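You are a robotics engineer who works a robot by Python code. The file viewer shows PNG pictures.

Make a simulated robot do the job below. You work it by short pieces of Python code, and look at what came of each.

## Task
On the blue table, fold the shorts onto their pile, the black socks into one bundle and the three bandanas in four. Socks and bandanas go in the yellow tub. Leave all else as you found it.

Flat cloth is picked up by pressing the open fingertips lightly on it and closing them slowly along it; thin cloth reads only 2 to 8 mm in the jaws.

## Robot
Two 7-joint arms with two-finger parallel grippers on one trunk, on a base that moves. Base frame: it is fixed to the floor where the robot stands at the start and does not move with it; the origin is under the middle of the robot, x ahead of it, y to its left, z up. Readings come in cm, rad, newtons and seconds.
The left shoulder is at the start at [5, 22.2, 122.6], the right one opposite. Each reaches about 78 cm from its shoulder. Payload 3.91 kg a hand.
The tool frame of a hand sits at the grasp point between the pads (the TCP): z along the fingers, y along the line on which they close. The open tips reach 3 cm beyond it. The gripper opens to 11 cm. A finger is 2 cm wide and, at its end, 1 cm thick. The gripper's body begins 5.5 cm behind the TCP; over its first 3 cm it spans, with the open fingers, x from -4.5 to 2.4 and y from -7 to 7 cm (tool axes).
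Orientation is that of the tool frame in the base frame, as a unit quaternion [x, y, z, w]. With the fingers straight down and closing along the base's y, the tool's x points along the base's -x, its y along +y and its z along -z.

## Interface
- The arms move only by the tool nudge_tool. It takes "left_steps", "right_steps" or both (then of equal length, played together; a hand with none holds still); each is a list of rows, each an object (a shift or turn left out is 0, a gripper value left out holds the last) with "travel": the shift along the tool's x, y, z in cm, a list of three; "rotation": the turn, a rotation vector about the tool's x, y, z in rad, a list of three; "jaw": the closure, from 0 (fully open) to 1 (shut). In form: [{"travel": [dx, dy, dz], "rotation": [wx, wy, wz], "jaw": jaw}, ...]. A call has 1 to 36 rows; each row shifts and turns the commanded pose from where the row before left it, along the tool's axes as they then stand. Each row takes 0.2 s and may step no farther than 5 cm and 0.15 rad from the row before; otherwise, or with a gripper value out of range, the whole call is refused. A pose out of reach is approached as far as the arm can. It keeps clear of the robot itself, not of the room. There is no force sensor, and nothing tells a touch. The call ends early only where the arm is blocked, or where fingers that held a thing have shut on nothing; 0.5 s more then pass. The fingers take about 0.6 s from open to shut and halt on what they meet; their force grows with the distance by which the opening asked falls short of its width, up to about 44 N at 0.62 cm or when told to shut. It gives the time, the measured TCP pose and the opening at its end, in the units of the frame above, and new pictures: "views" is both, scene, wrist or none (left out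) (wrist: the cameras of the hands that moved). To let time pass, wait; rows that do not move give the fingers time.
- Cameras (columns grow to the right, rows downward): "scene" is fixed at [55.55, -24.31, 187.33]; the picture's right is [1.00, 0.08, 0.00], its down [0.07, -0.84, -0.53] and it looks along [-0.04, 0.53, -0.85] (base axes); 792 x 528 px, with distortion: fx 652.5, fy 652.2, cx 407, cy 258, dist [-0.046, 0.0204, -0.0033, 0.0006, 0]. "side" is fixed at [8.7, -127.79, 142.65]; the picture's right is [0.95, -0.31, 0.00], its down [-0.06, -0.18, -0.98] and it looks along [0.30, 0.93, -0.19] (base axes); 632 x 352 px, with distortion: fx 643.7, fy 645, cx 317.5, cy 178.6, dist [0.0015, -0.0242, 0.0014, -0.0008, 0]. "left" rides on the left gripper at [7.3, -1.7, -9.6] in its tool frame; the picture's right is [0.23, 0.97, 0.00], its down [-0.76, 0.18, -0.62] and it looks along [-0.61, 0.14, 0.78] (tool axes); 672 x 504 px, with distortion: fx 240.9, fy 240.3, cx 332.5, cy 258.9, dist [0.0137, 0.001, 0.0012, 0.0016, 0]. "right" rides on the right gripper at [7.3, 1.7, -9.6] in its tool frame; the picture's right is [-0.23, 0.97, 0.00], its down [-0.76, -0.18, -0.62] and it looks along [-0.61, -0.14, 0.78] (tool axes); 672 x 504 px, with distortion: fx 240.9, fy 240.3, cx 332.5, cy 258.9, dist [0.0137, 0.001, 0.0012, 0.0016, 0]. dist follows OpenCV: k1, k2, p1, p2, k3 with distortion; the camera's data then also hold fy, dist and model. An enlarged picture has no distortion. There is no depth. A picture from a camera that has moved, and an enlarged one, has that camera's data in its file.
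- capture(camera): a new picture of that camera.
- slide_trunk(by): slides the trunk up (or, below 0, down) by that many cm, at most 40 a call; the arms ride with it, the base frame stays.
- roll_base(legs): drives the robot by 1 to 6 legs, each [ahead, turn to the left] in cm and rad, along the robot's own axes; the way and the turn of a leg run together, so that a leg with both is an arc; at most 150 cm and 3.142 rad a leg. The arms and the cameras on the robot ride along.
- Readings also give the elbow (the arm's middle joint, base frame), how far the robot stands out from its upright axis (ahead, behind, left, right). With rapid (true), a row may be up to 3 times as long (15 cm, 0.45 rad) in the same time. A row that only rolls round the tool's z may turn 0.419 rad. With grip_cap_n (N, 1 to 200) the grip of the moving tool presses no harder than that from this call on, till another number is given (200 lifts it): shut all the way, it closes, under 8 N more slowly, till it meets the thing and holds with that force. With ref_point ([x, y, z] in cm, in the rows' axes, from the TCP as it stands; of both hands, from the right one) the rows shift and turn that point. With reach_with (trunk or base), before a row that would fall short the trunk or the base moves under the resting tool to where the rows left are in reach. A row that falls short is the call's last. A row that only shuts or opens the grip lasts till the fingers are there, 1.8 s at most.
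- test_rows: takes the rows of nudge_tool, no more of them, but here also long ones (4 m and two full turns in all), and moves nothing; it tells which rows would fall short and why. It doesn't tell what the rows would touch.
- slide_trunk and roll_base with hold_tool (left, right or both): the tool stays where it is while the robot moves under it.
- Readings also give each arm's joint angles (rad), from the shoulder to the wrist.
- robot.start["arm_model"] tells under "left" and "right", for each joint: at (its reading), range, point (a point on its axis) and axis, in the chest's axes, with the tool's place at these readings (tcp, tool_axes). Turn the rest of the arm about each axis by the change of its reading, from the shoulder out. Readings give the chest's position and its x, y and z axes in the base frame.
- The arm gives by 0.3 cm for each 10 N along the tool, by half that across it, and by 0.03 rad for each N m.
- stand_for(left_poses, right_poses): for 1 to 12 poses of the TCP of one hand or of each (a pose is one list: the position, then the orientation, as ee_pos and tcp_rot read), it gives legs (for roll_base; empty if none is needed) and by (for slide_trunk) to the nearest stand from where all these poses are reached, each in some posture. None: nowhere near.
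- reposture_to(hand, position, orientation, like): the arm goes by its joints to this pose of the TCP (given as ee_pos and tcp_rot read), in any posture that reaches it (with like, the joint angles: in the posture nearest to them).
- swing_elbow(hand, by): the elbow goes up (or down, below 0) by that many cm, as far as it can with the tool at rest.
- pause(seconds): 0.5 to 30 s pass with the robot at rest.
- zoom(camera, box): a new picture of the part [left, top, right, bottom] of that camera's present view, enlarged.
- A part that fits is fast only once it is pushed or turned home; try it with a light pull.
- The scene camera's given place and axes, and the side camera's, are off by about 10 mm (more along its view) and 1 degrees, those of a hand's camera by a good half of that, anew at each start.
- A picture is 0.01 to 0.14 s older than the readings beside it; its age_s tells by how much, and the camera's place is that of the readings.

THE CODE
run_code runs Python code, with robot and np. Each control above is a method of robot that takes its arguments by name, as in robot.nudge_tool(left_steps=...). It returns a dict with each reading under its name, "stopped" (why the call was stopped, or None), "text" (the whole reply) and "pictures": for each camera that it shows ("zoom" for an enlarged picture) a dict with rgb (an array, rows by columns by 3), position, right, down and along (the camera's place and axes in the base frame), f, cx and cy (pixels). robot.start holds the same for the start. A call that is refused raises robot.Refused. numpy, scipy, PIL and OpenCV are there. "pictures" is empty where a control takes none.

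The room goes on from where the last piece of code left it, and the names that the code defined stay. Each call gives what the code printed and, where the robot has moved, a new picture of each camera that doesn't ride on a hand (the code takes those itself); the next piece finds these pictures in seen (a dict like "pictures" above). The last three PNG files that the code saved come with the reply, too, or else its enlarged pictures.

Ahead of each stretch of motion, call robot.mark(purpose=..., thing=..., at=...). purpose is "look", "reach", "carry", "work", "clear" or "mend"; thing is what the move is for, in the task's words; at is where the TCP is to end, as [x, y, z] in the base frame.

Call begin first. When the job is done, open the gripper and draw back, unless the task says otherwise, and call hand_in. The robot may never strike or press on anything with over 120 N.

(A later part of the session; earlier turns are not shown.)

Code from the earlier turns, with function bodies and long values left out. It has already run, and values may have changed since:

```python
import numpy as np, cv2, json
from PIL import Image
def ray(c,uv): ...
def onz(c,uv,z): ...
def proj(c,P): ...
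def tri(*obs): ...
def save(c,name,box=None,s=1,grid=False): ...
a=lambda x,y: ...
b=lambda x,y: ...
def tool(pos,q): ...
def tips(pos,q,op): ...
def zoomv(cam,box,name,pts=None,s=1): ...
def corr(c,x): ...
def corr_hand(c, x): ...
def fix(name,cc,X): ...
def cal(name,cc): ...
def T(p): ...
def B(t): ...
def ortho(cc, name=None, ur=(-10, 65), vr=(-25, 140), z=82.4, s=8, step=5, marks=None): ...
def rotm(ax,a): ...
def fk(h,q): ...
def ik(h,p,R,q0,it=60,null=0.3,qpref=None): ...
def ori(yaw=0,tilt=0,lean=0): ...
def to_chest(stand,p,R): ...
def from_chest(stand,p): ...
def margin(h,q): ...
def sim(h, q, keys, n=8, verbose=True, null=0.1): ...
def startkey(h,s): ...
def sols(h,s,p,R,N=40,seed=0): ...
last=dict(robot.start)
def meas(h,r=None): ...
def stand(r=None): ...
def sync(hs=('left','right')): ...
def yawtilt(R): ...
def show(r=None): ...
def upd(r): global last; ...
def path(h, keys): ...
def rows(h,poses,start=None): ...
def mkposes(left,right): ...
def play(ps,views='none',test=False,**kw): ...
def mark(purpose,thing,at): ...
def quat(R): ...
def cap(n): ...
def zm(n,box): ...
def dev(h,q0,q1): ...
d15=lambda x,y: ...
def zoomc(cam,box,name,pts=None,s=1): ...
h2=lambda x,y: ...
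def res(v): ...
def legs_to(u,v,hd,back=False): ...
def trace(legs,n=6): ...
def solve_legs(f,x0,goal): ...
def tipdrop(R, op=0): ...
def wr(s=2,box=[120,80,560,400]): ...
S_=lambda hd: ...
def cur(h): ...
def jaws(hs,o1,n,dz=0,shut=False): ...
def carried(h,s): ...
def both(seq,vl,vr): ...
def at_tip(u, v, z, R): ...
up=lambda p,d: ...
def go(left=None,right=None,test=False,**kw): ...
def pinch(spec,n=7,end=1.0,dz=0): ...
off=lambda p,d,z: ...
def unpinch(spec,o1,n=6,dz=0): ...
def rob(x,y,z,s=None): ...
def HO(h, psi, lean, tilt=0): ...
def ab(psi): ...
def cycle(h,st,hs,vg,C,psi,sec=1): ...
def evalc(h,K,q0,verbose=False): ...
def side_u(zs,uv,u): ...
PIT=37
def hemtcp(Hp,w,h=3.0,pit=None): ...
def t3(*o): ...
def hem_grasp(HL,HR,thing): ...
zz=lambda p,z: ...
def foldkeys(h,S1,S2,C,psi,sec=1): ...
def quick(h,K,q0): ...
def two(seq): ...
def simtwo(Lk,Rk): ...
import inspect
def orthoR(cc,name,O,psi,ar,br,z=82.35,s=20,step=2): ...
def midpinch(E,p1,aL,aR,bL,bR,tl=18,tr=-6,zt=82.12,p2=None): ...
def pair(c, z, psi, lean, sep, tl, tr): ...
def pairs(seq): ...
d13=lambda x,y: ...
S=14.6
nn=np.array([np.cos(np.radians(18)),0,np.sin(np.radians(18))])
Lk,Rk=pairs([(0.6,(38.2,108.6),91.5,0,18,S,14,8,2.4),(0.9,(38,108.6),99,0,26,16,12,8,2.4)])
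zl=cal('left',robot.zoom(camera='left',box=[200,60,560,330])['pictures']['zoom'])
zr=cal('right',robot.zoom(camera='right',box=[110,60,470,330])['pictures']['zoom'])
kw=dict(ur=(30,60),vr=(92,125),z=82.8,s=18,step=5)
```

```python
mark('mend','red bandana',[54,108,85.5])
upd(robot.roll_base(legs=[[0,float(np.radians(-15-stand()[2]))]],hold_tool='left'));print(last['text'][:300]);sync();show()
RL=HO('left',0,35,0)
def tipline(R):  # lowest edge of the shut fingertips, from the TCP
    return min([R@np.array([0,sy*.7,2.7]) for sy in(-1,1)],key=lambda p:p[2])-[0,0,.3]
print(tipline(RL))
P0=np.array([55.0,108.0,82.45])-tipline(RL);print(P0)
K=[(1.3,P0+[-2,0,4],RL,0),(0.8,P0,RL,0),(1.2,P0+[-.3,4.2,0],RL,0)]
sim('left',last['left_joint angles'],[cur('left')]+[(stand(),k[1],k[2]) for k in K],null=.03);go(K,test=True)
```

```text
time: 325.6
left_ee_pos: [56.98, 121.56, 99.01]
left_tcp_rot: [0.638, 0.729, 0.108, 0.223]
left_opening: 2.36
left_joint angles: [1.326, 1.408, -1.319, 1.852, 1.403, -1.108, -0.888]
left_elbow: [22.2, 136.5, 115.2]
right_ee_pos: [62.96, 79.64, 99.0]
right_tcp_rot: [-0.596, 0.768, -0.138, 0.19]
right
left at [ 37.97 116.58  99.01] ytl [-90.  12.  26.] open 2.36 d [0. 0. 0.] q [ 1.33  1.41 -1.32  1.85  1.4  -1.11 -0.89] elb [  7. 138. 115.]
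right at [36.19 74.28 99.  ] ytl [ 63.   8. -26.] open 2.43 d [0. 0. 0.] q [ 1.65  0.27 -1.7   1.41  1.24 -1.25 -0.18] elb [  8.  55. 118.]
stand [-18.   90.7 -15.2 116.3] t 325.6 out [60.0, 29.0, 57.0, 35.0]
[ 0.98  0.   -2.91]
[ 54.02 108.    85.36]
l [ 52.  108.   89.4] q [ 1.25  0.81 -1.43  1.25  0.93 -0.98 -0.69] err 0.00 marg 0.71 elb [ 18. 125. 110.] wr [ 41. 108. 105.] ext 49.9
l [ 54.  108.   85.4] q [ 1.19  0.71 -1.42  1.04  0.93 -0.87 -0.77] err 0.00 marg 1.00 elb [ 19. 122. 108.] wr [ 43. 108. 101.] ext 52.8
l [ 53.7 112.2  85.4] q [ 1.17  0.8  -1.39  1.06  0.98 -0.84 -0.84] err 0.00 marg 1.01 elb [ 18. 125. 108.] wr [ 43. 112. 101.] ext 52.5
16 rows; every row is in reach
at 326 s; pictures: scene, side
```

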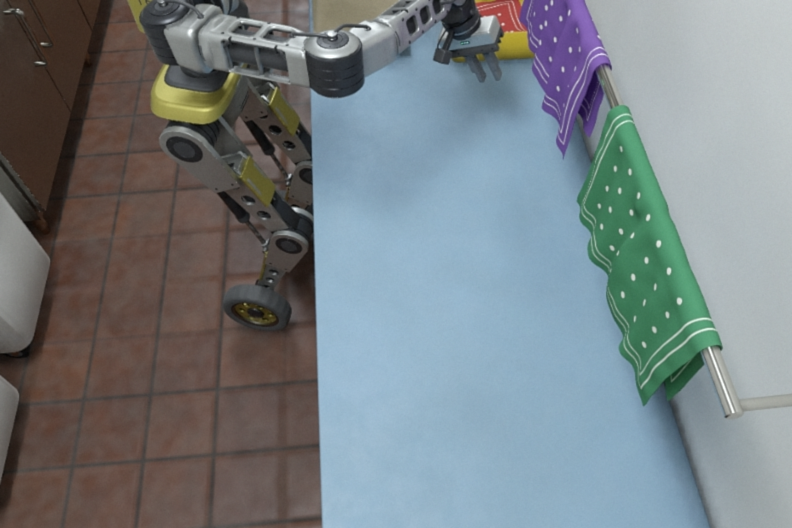

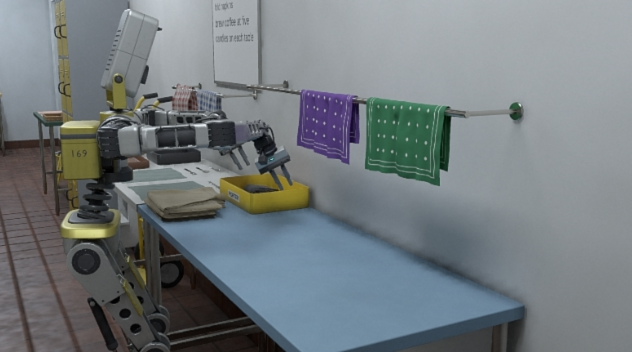

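```python
mark('mend','red bandana',P0)
go([(1.3,P0+[-3,0.5,6],RL,0),(0.7,P0+[-.3,0,1.6],RL,0)]);show()
zl=cal('left',robot.zoom(camera='left',box=[200,100,480,310])['pictures']['zoom'])
save(zl,'a.png',s=1.4)
_=ortho(zl,'b.png',ur=(46,60),vr=(100,122),z=82.6,s=45,step=1)
```

```text
left at [ 53.68 108.1   86.95] ytl [-90.   0.  35.] open 0.0 d [-0.05  0.1  -0.01] q [ 1.23  0.72 -1.44  1.08  0.95 -0.9  -0.75] elb [ 19. 123. 109.]
right at [36.18 74.29 99.  ] ytl [ 63.   8. -26.] open 2.43 d [-0.01  0.01  0.  ] q [ 1.65  0.27 -1.7   1.41  1.24 -1.25 -0.18] elb [  8.  55. 118.]
stand [-18.   90.7 -15.2 116.3] t 328.0 out [67.0, 29.0, 47.0, 35.0]
at 328 s; pictures: scene, side, a.png, b.png
```

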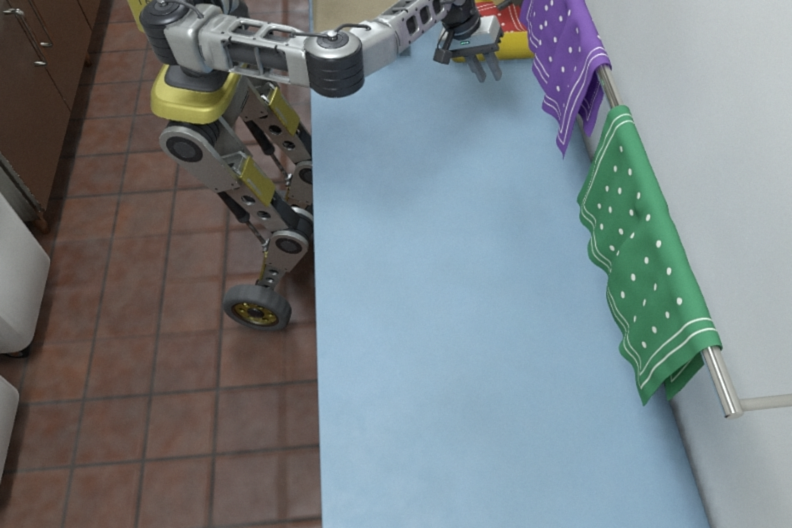

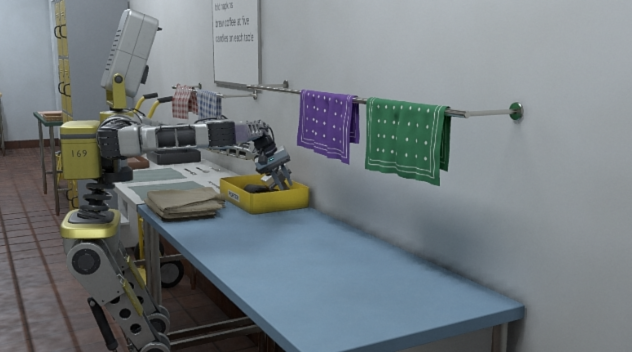

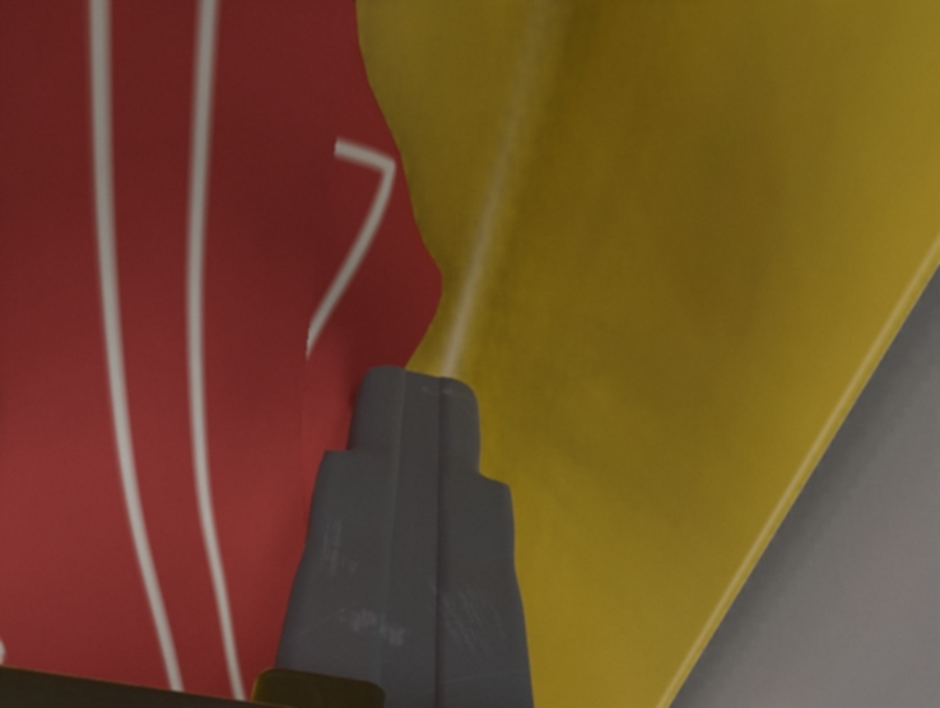

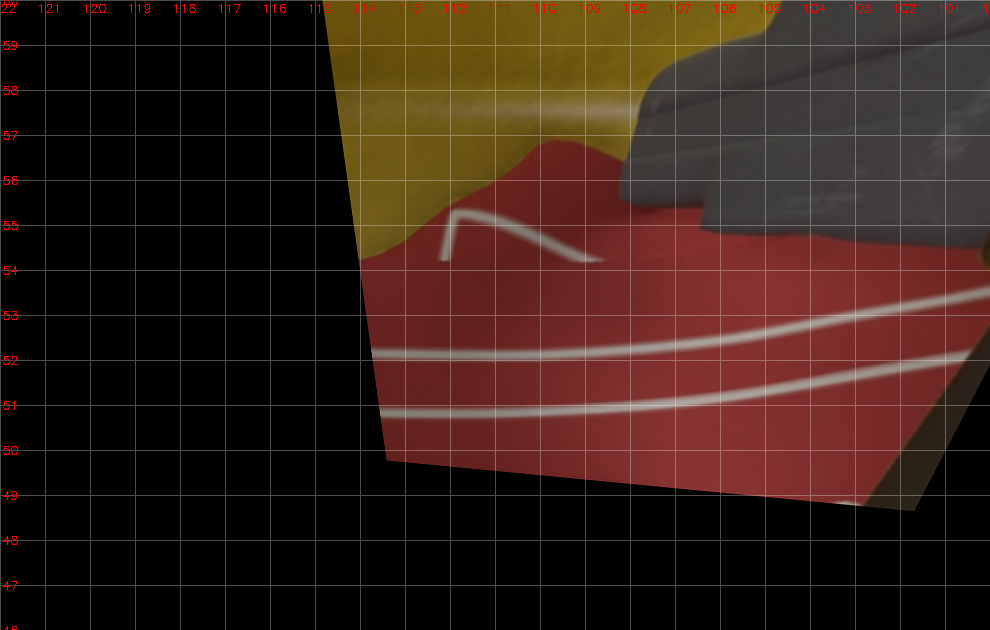

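```python
P0=P0+[-.1,0,0]
go([(0.6,P0,RL,0)]);show()
d=meas('left')[0][2]-P0[2]
P1=P0+[-.2,4.3,min(0,d-0.15) if d<0.15 else (d-0.2 if d>0.3 else 0)]
print(d,P1)
go([(0.2,[P0[0],P0[1]+.1,P1[2]],RL,0),(1.2,P1,RL,0),(0.2,P1,RL,0),(0.5,P1+[-.5,0,2.5],RL,0),(0.8,P1+[-8,-3,11],HO('left',0,42),2)]);show()
zl=cal('left',robot.zoom(camera='left',box=[180,80,500,320])['pictures']['zoom'])
save(zl,'a.png',s=1.4)
_=ortho(zl,'b.png',ur=(34,60),vr=(95,122),z=82.8,s=30,step=5)
```

```text
left at [ 53.96 108.01  85.75] ytl [-90.  -0.  35.] open 0.0 d [0.03 0.01 0.39] q [ 1.21  0.69 -1.44  1.04  0.94 -0.87 -0.76] elb [ 19. 122. 108.]
right at [36.12 74.27 99.05] ytl [ 63.   8. -26.] open 2.43 d [-0.07 -0.01  0.05] q [ 1.65  0.27 -1.7   1.41  1.24 -1.25 -0.18] elb [  8.  55. 118.]
stand [-18.   90.7 -15.2 116.3] t 329.0 out [68.0, 29.0, 46.0, 35.0]
0.38678597497398925 [ 53.72 112.3   85.55]
left at [ 45.7  109.39  96.59] ytl [-90.  -0.  42.] open 2.01 d [-0.03  0.09  0.04] q [ 1.3   1.06 -1.4   1.74  0.79 -1.13 -0.47] elb [ 14. 131. 112.]
right at [36.17 74.28 99.01] ytl [ 63.   8. -26.] open 2.43 d [-0.02  0.    0.01] q [ 1.65  0.27 -1.7   1.41  1.24 -1.25 -0.18] elb [  8.  55. 118.]
stand [-18.   90.7 -15.2 116.3] t 332.2 out [60.0, 29.0, 54.0, 35.0]
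at 332 s; pictures: scene, side, a.png, b.png
```

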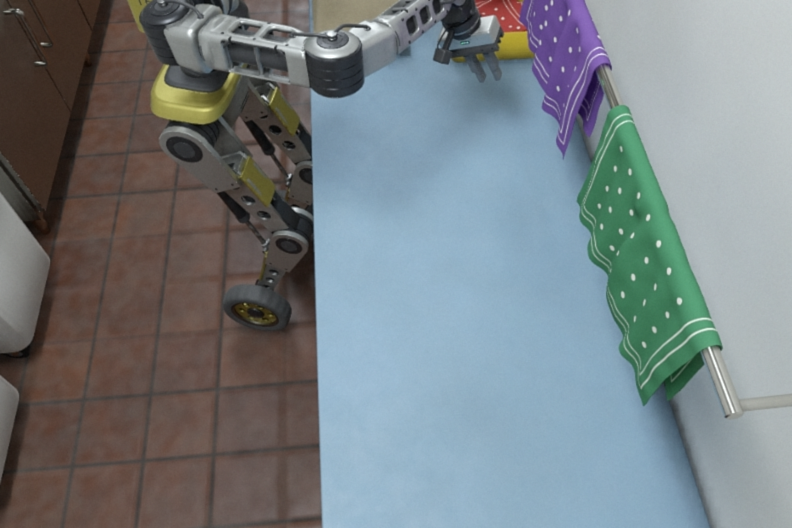

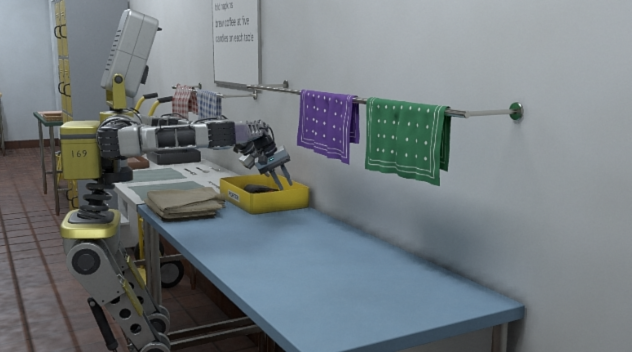

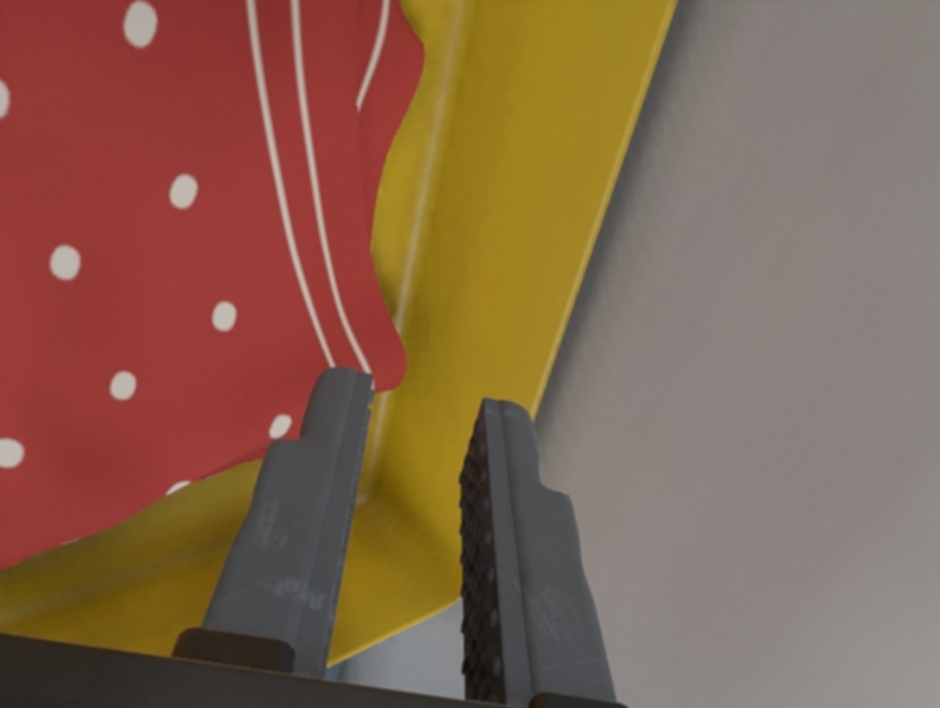

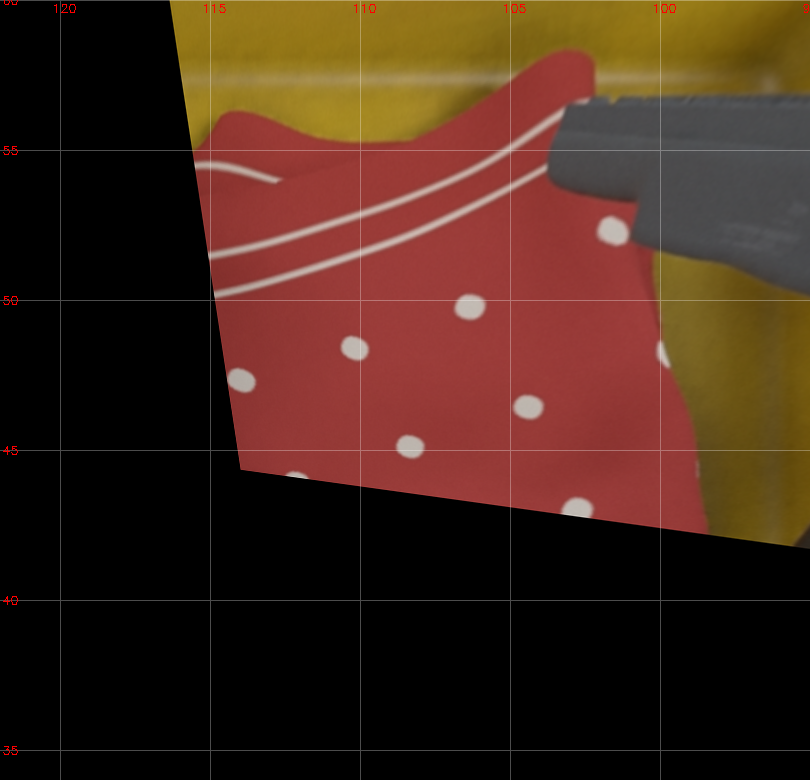

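```python
zl=cal('left',robot.zoom(camera='left',box=[20,0,420,300])['pictures']['zoom'])
save(zl,'a.png',s=1.4)
_=ortho(zl,'b.png',ur=(32,60),vr=(95,126),z=82.8,s=28,step=5)
r_=zoomc('scene',[440,0,540,66],'c.png',s=1.3)
```

```text
at 332 s; pictures: a.png, b.png, c.png
```

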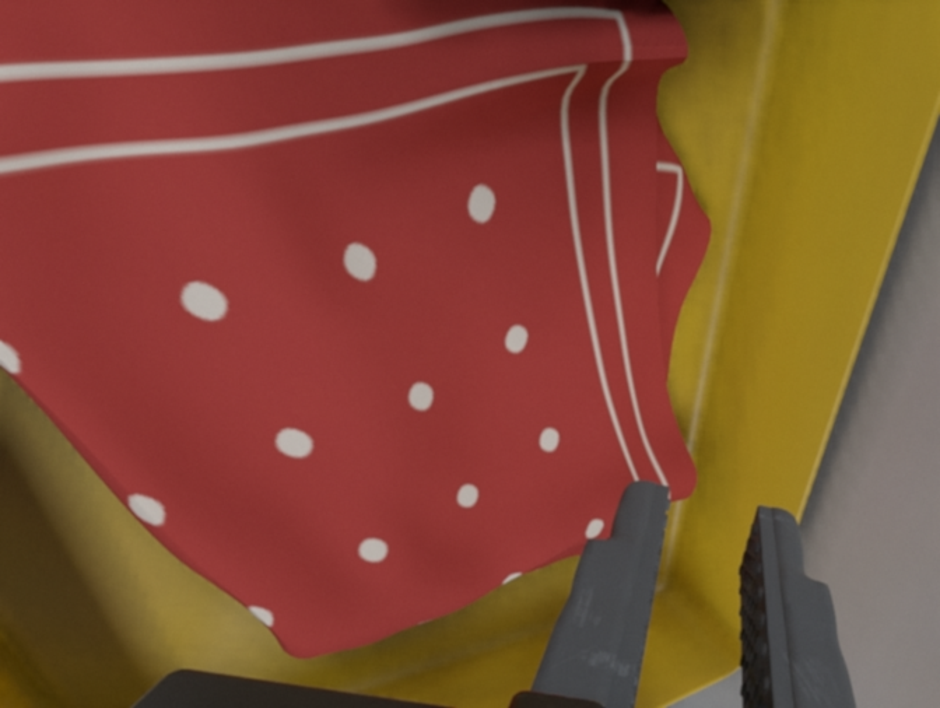

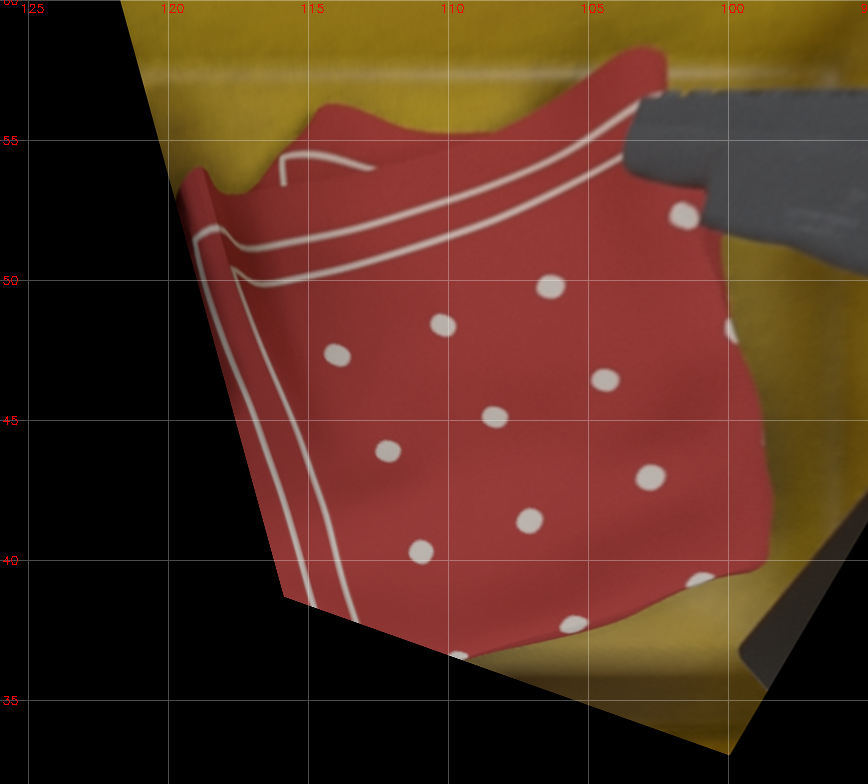

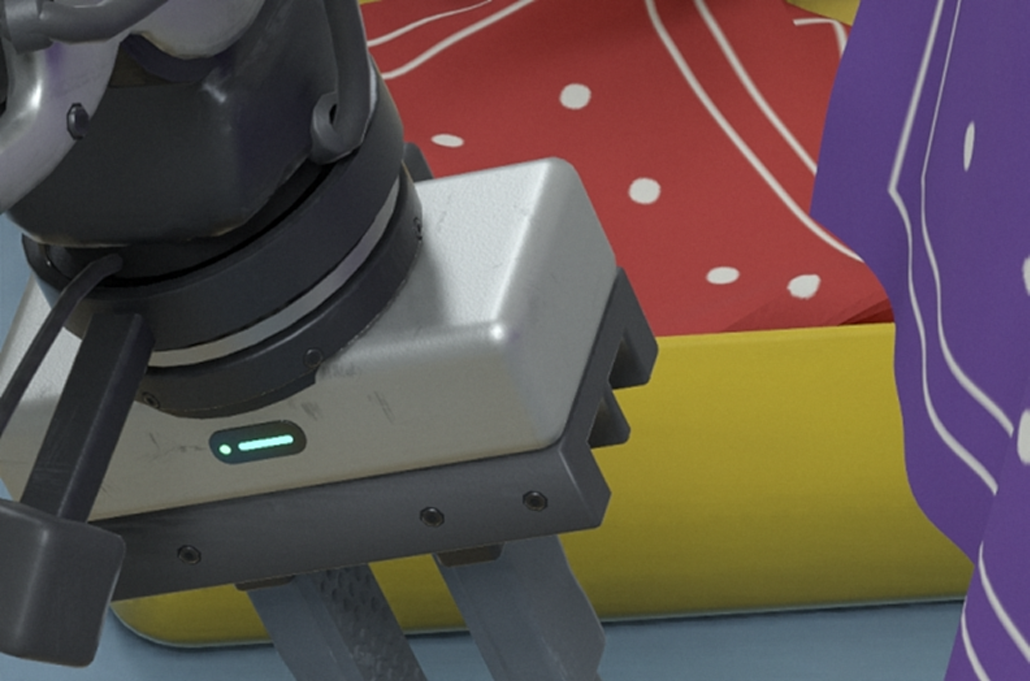

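```python
ra=zoomc('side',[285,80,375,170],'a.png',s=2)
rb=zoomc('scene',[495,0,625,170],'b.png',s=1.5)
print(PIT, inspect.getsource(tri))
```

```text
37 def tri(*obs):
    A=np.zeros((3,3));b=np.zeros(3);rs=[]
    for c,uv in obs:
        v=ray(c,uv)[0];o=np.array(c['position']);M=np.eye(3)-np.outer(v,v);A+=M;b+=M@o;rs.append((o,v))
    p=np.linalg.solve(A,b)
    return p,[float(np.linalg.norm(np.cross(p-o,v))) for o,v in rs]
at 332 s; pictures: a.png, b.png
```

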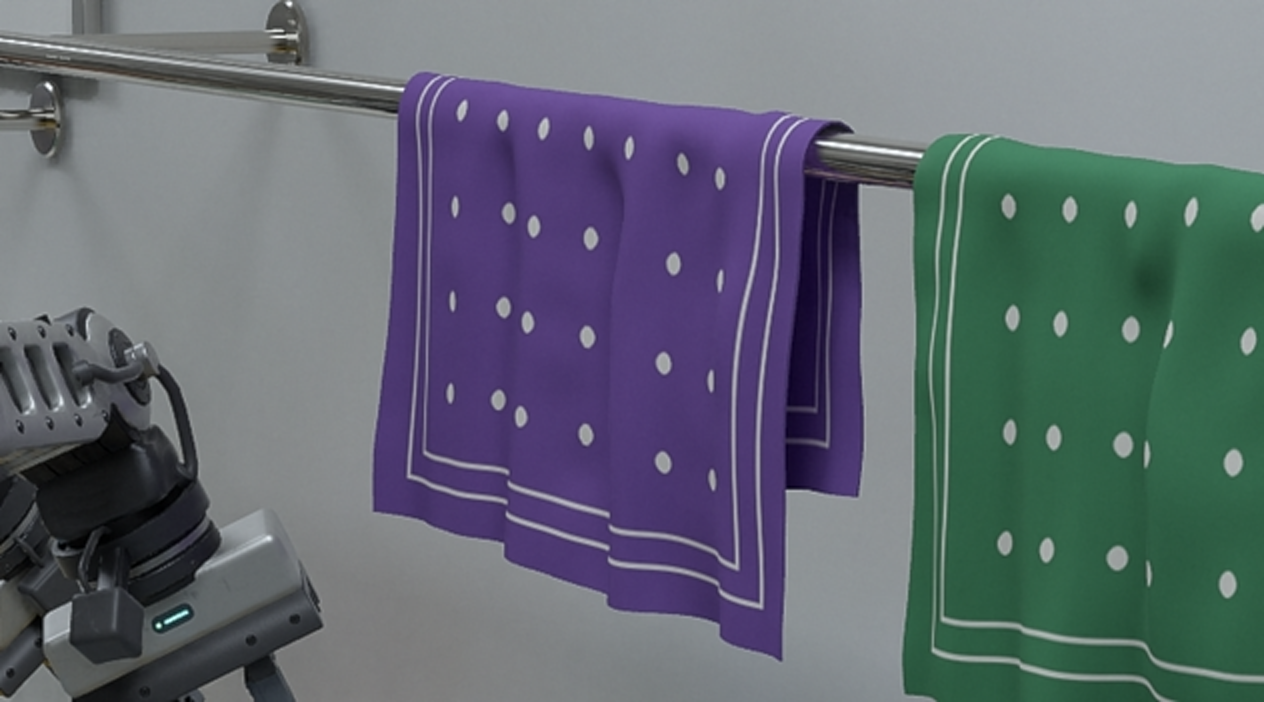

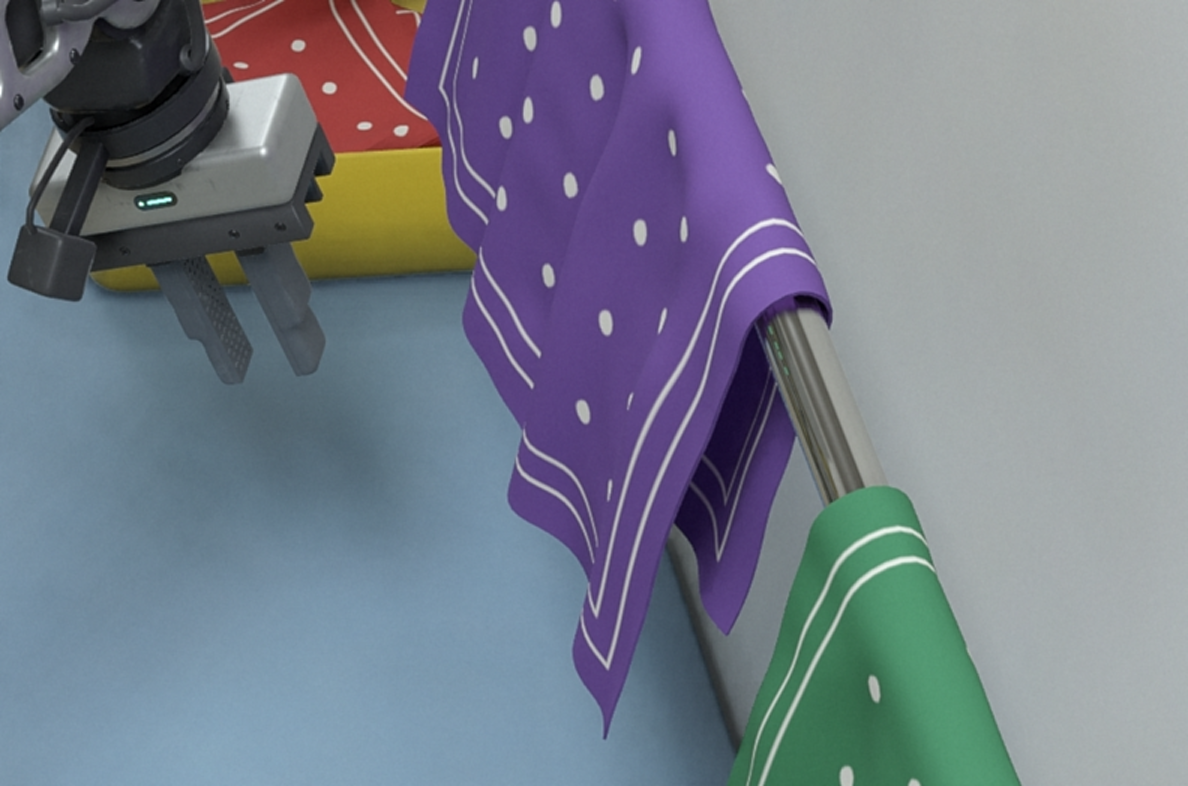

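```python
zd=cal('side',ra);zs=cal('scene',rb)
for n,s_,c_ in[('R corner',(782,660),(605,740)),('R line corner',(762,607),(608,667)),('R bulge',(720,636),(574,655)),('L corner',(374,511),(405,92)),('L line corner',(409,476),(441,91)),('back R',(858,496),(727,633))]:
    print(n,t3((zd,h2(*s_)),(zs,d15(*c_))))
HL=np.array([41.4,71.4,110.3]);HR=np.array([41.8,42.4,109.1])
RLh=HO('left',0,90+PIT);RRh=HO('right',0,90+PIT)
for yl,yr in[(0,0),(-8,-8),(-14,-8)]:
    RLh=HO('left',yl,90+PIT);RRh=HO('right',yr,90+PIT)
    Lk=[(1.3,[38,95,101],HO('left',-6,60),4),(1.4,[32,77,104],HO('left',yl,92),5.5),(1.2,hemtcp(HL,5.5)-[5,0,0],RLh,5.5),(1,hemtcp(HL,0),RLh,5.5)]
    Rk=[(1.3,[32,61,100],HO('right',-16,60),4),(1.4,[32,46,103],HO('right',yr,92),5.5),(1.2,hemtcp(HR,5.5)-[5,0,0],RRh,5.5),(1,hemtcp(HR,0),RRh,5.5)]
    simtwo(Lk,Rk);go(Lk,Rk,test=True)
```

```text
R corner (array([ 41.95,  40.41, 108.79]), array([0.02, 0.02]))
R line corner (array([ 42.08,  42.14, 110.55]), array([0.02, 0.02]))
R bulge (array([ 41.53,  44.12, 109.16]), array([0.08, 0.08]))
L corner (array([ 41.26,  73.55, 110.15]), array([0.1, 0.1]))
L line corner (array([ 41.9 ,  71.27, 111.89]), array([0.01, 0.01]))
back R (array([ 44.42,  39.2 , 115.03]), array([0.06, 0.06]))
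l [ 38  95 101] q [ 1.28  0.83 -1.44  2.09  0.32 -1.44 -0.1 ] err 0.00 marg 0.42 elb [ 18. 125. 110.] wr [ 22.  97. 110.] ext 32.8
l [ 32  77 104] q [ 1.23  0.11 -1.66  1.7  -0.36 -1.89  0.07] err 0.00 marg 0.12 elb [ 20. 105. 106.] wr [ 13.  77. 103.] ext 41.6
l [ 35.7  71.4 109.3] q [ 1.24 -0.1  -1.78  1.12 -0.86 -1.73  0.24] err 0.00 marg 0.14 elb [ 18.  99. 106.] wr [20. 71. 98.] ext 51.7
l [ 39.   71.4 111.5] q [ 1.24 -0.09 -1.65  1.04 -0.93 -1.59  0.24] err 0.00 marg 0.30 elb [ 18.  99. 106.] wr [ 24.  71. 100.] ext 52.9
r [ 32  61 100] q [ 1.64  0.74 -1.89  1.96  0.41 -1.15  0.08] err 0.00 marg 0.55 elb [ -1.  44. 117.] wr [ 16.  66. 109.] ext 35.9
r [ 32  46 103] q [ 1.21  1.16 -1.57  1.72 -0.98 -0.47  0.83] err 0.00 marg 0.54 elb [-14.  39. 111.] wr [ 13.  46. 102.] ext 41.3
r [ 36.1  42.4 108.1] q [ 1.1   0.84 -1.46  1.15 -1.71 -1.    1.51] err 0.00 marg 0.84 elb [ -6.  43. 107.] wr [21. 42. 97.] ext 51.3
r [ 39.4  42.4 110.3] q [ 1.17  0.75 -1.46  1.01 -1.73 -0.94  1.57] err 0.00 marg 0.97 elb [ -3.  44. 107.] wr [24. 42. 99.] ext 53.2
24 rows; every row is in reach
l [ 38  95 101] q [ 1.28  0.83 -1.44  2.09  0.32 -1.44 -0.1 ] err 0.00 marg 0.42 elb [ 18. 125. 110.] wr [ 22.  97. 110.] ext 32.8
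l [ 32  77 104] q [ 1.22  0.2  -1.66  1.8  -0.39 -1.75  0.06] err 0.00 marg 0.25 elb [ 20. 107. 106.] wr [ 13.  80. 103.] ext 39.6
l [ 35.7  71.4 109.3] q [ 1.23 -0.02 -1.75  1.23 -0.93 -1.63  0.29] err 0.00 marg 0.27 elb [ 19. 101. 106.] wr [21. 74. 98.] ext 50.2
l [ 39.   71.4 111.5] q [ 1.23 -0.01 -1.64  1.15 -0.97 -1.49  0.3 ] err 0.00 marg 0.39 elb [ 19. 101. 106.] wr [ 24.  74. 100.] ext 51.4
r [ 32  61 100] q [ 1.64  0.74 -1.89  1.96  0.41 -1.15  0.08] err 0.00 marg 0.55 elb [ -1.  44. 117.] wr [ 16.  66. 109.] ext 35.9
r [ 32  46 103] q [ 1.32  1.12 -1.72  1.77 -0.72 -0.67  0.62] err 0.00 marg 0.54 elb [-12.  39. 112.] wr [ 13.  49. 102.] ext 40.1
r [ 36.1  42.4 108.1] q [ 1.17  0.84 -1.58  1.21 -1.47 -1.07  1.28] err 0.00 marg 0.79 elb [ -6.  43. 108.] wr [21. 45. 97.] ext 50.4
r [ 39.4  42.4 110.3] q [ 1.21  0.75 -1.55  1.08 -1.49 -0.99  1.32] err 0.00 marg 0.95 elb [ -3.  44. 108.] wr [24. 45. 99.] ext 52.3
24 rows; every row is in reach
l [ 38  95 101] q [ 1.28  0.83 -1.44  2.09  0.32 -1.44 -0.1 ] err 0.00 marg 0.42 elb [ 18. 125. 110.] wr [ 22.  97. 110.] ext 32.8
l [ 32  77 104] q [ 1.21  0.27 -1.65  1.86 -0.41 -1.64  0.06] err 0.00 marg 0.37 elb [ 21. 109. 106.] wr [ 14.  82. 103.] ext 38.2
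l [ 35.7  71.4 109.3] q [ 1.21  0.04 -1.72  1.29 -0.99 -1.54  0.34] err 0.00 marg 0.38 elb [ 19. 103. 106.] wr [21. 75. 98.] ext 49.2
l [ 39.   71.4 111.5] q [ 1.22  0.05 -1.62  1.21 -1.02 -1.41  0.36] err 0.00 marg 0.44 elb [ 19. 103. 106.] wr [ 24.  75. 100.] ext 50.5
r [ 32  61 100] q [ 1.64  0.74 -1.89  1.96  0.41 -1.15  0.08] err 0.00 marg 0.55 elb [ -1.  44. 117.] wr [ 16.  66. 109.] ext 35.9
r [ 32  46 103] q [ 1.32  1.12 -1.72  1.77 -0.72 -0.67  0.62] err 0.00 marg 0.54 elb [-12.  39. 112.] wr [ 13.  49. 102.] ext 40.1
r [ 36.1  42.4 108.1] q [ 1.17  0.84 -1.58  1.21 -1.47 -1.07  1.28] err 0.00 marg 0.79 elb [ -6.  43. 108.] wr [21. 45. 97.] ext 50.4
r [ 39.4  42.4 110.3] q [ 1.21  0.75 -1.55  1.08 -1.49 -0.99  1.32] err 0.00 marg 0.95 elb [ -3.  44. 108.] wr [24. 45. 99.] ext 52.3
24 rows; every row is in reach
at 332 s; pictures: scene, side
```

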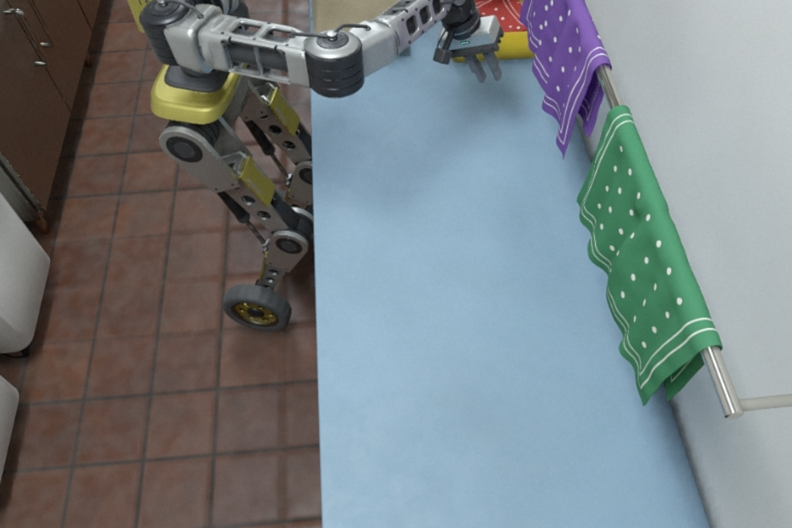

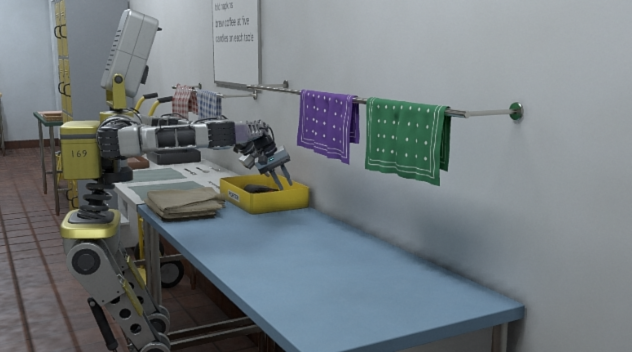

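```python
HL=np.array([42.1,71.7,110.1]);HR=np.array([42.35,42.4,108.95])
RLh=HO('left',-4,90+PIT);RRh=HO('right',-4,90+PIT)
Lk=[(1.1,[38,95,101],HO('left',-6,60),4),(1.4,[32,77,104],HO('left',-6,92),5.6),(1.2,hemtcp(HL,5.6,3.2)-[5,0,0],RLh,5.6),(1.0,hemtcp(HL,5.6,3.2),RLh,5.6)]
Rk=[(1.1,[32.5,62,100],HO('right',-16,56),4),(1.4,[32,46,103],HO('right',-6,92),5.6),(1.2,hemtcp(HR,5.6,3.2)-[5,0,0],RRh,5.6),(1.0,hemtcp(HR,5.6,3.2),RRh,5.6)]
mark('reach','purple bandana',hemtcp(HR,0))
go(Lk,Rk);show()
wr(box=[160,100,520,370])
ra=zoomc('side',[275,100,375,190],'c.png',s=2)
```

```text
left at [ 41.42  71.73 109.28] ytl [ 86. 180.  53.] open 5.43 d [0.04 0.03 0.02] q [ 1.32 -0.13 -1.88  0.91 -0.73 -1.57  0.47] elb [ 18.  98. 108.]
right at [ 41.62  42.47 108.17] ytl [ -94. -180.  -53.] open 5.62 d [-0.02  0.07  0.06] q [ 1.23  0.62 -1.64  0.81 -1.58 -1.03  1.55] elb [ -0.  47. 108.]
stand [-18.   90.7 -15.2 116.2] t 337.5 out [75.0, 29.0, 29.0, 44.0]
at 338 s; pictures: scene, side, l.png, r.png, c.png
```

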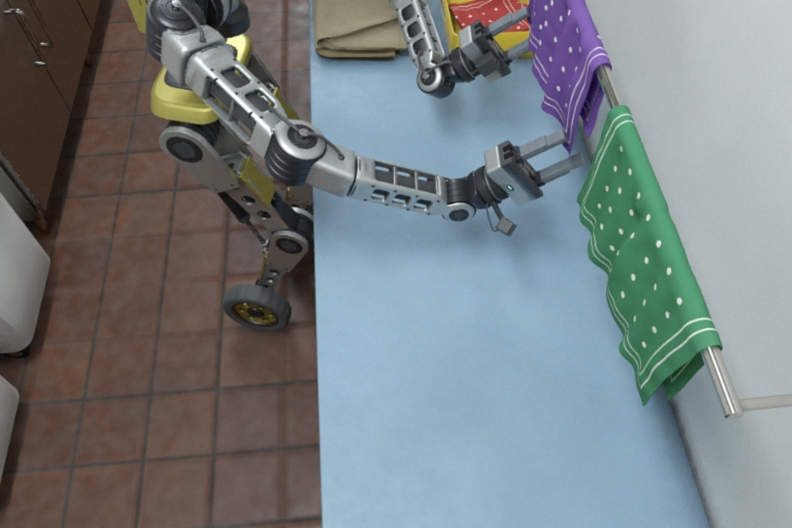

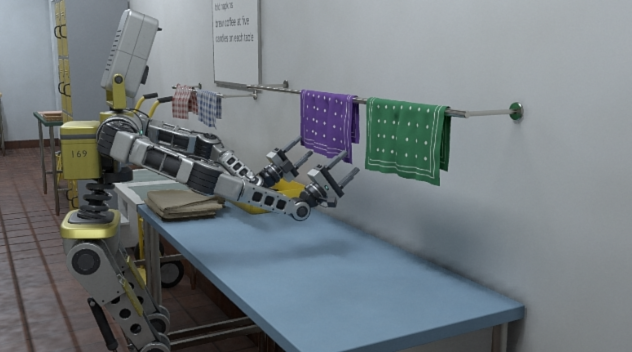

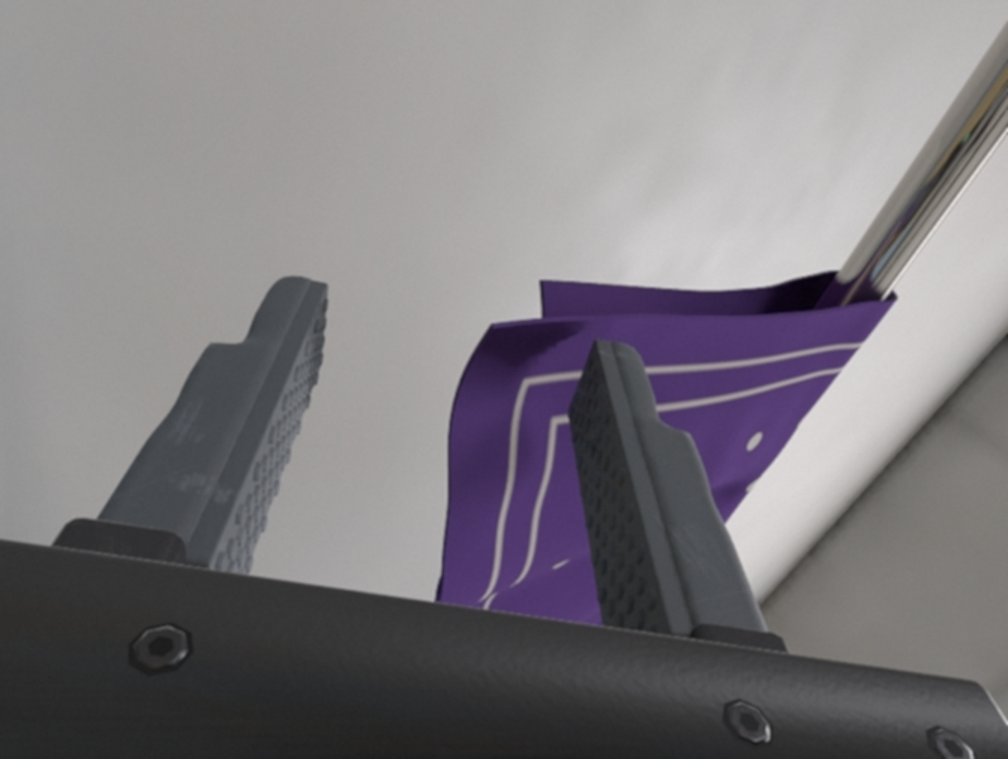

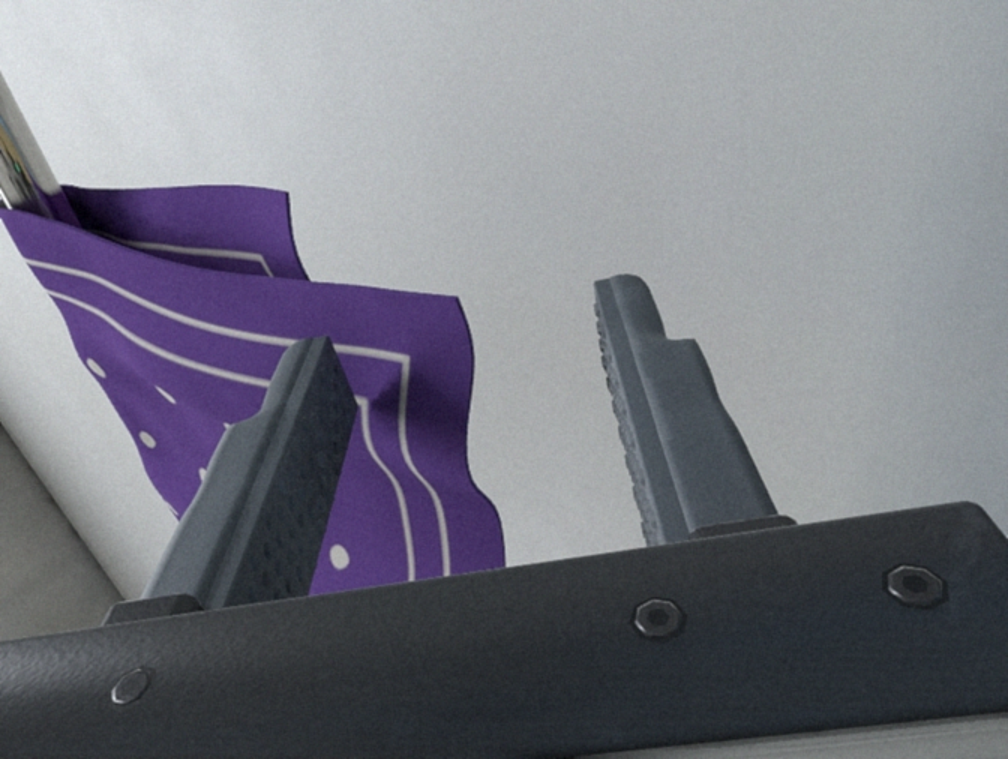

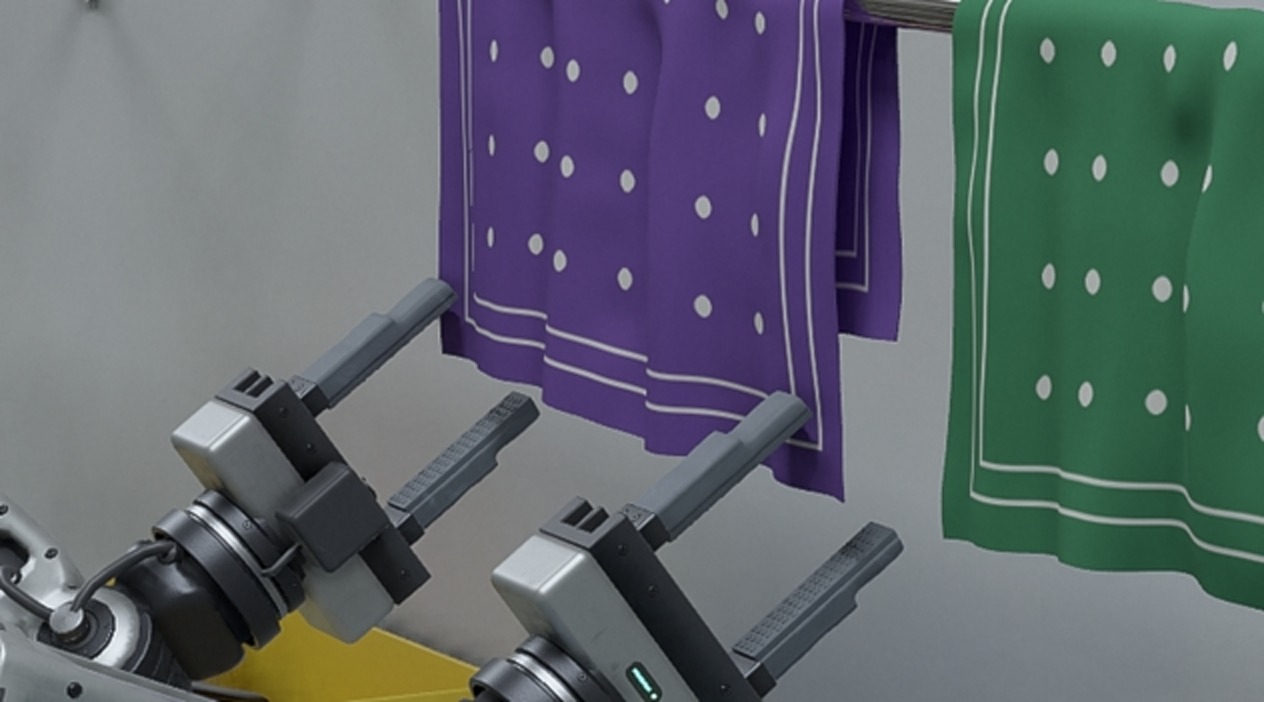

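```python
r=np.radians(PIT);nn=np.array([-np.sin(r),0,np.cos(r)])
pinch({'left':(nn,1),'right':(nn,1)},n=6,end=.8);show()
wr(box=[220,120,460,300])
```

```text
left at [ 39.99  71.74 111.14] ytl [ 86. 180.  53.] open 0.19 d [ 0.05  0.04 -0.04] q [ 1.35 -0.09 -1.86  1.03 -0.73 -1.61  0.39] elb [ 19.  99. 109.]
right at [ 40.15  42.38 110.08] ytl [ -94. -180.  -53.] open 0.19 d [-0.05 -0.02  0.05] q [ 1.25  0.72 -1.62  0.98 -1.55 -0.99  1.47] elb [ -2.  45. 109.]
stand [-18.   90.7 -15.2 116.2] t 340.6 out [72.0, 29.0, 29.0, 46.0]
at 341 s; pictures: scene, side, l.png, r.png
```

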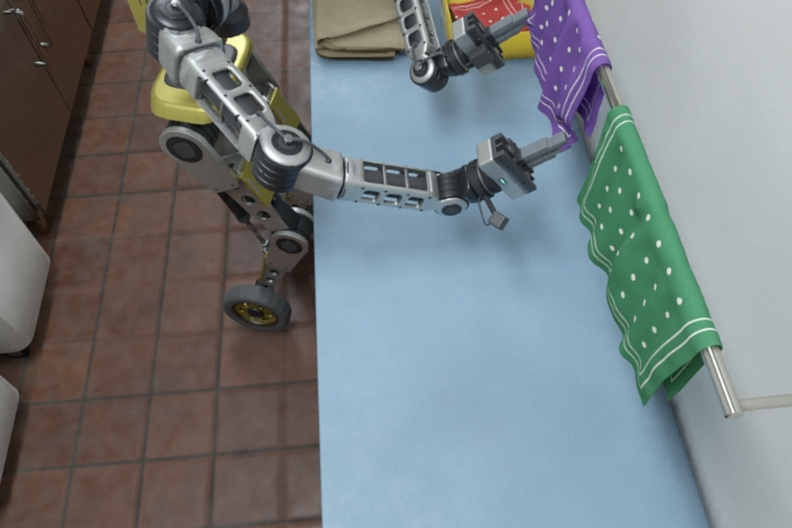

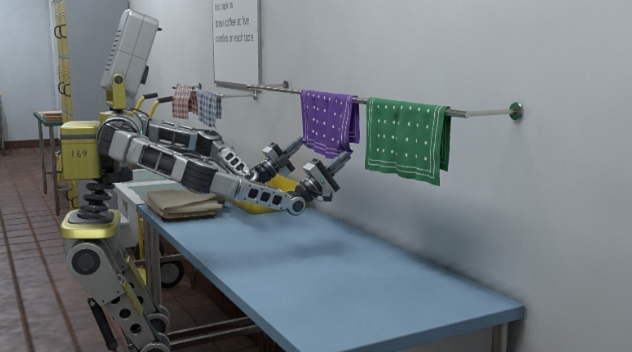

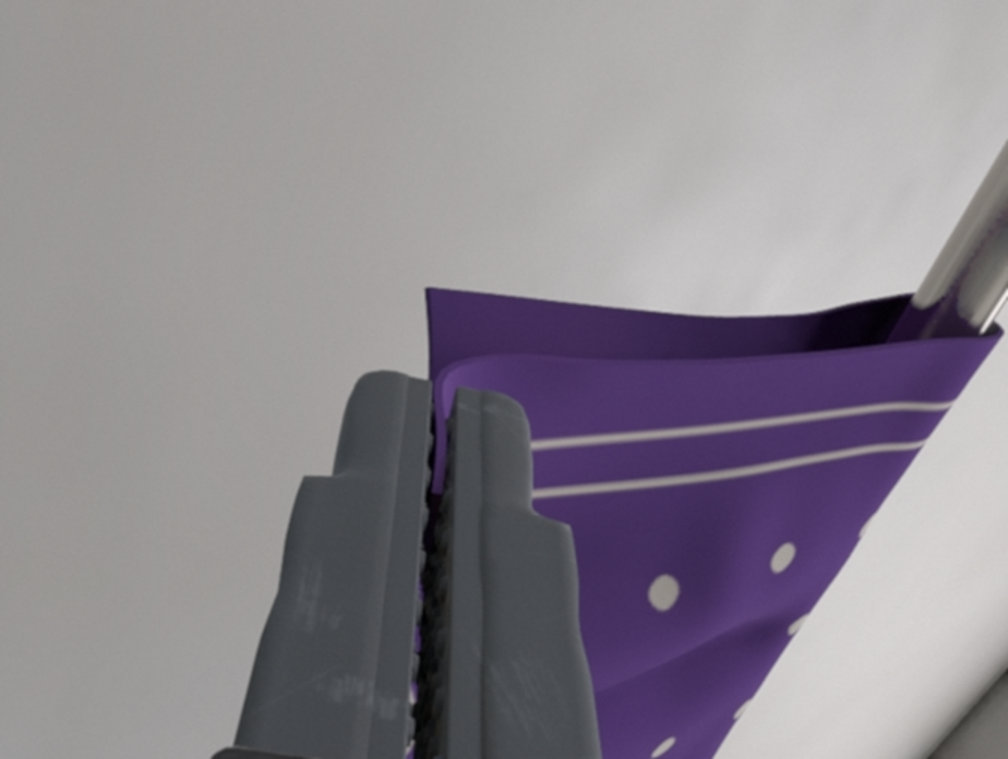

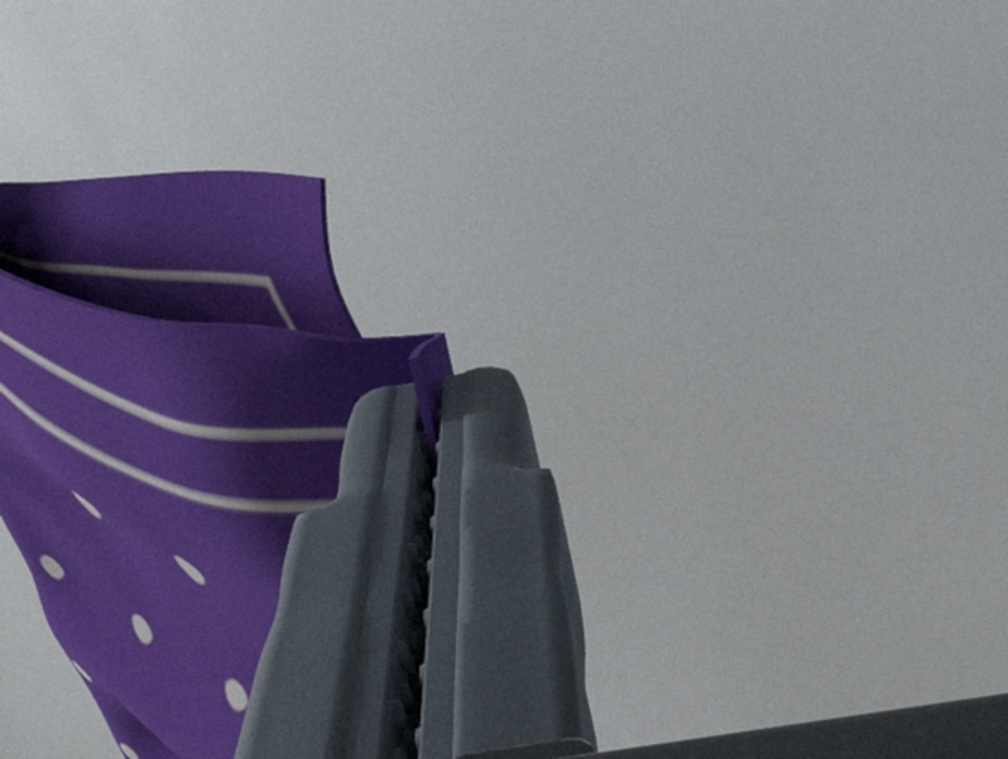

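```python
ra=zoomc('side',[330,135,370,170],'a.png',s=1.5)
rb=zoomc('scene',[545,115,590,160],'b.png',s=1.2)
rc=zoomc('right',[280,170,370,250],'c.png',s=1.2)
```

```text
at 341 s; pictures: a.png, b.png, c.png
```

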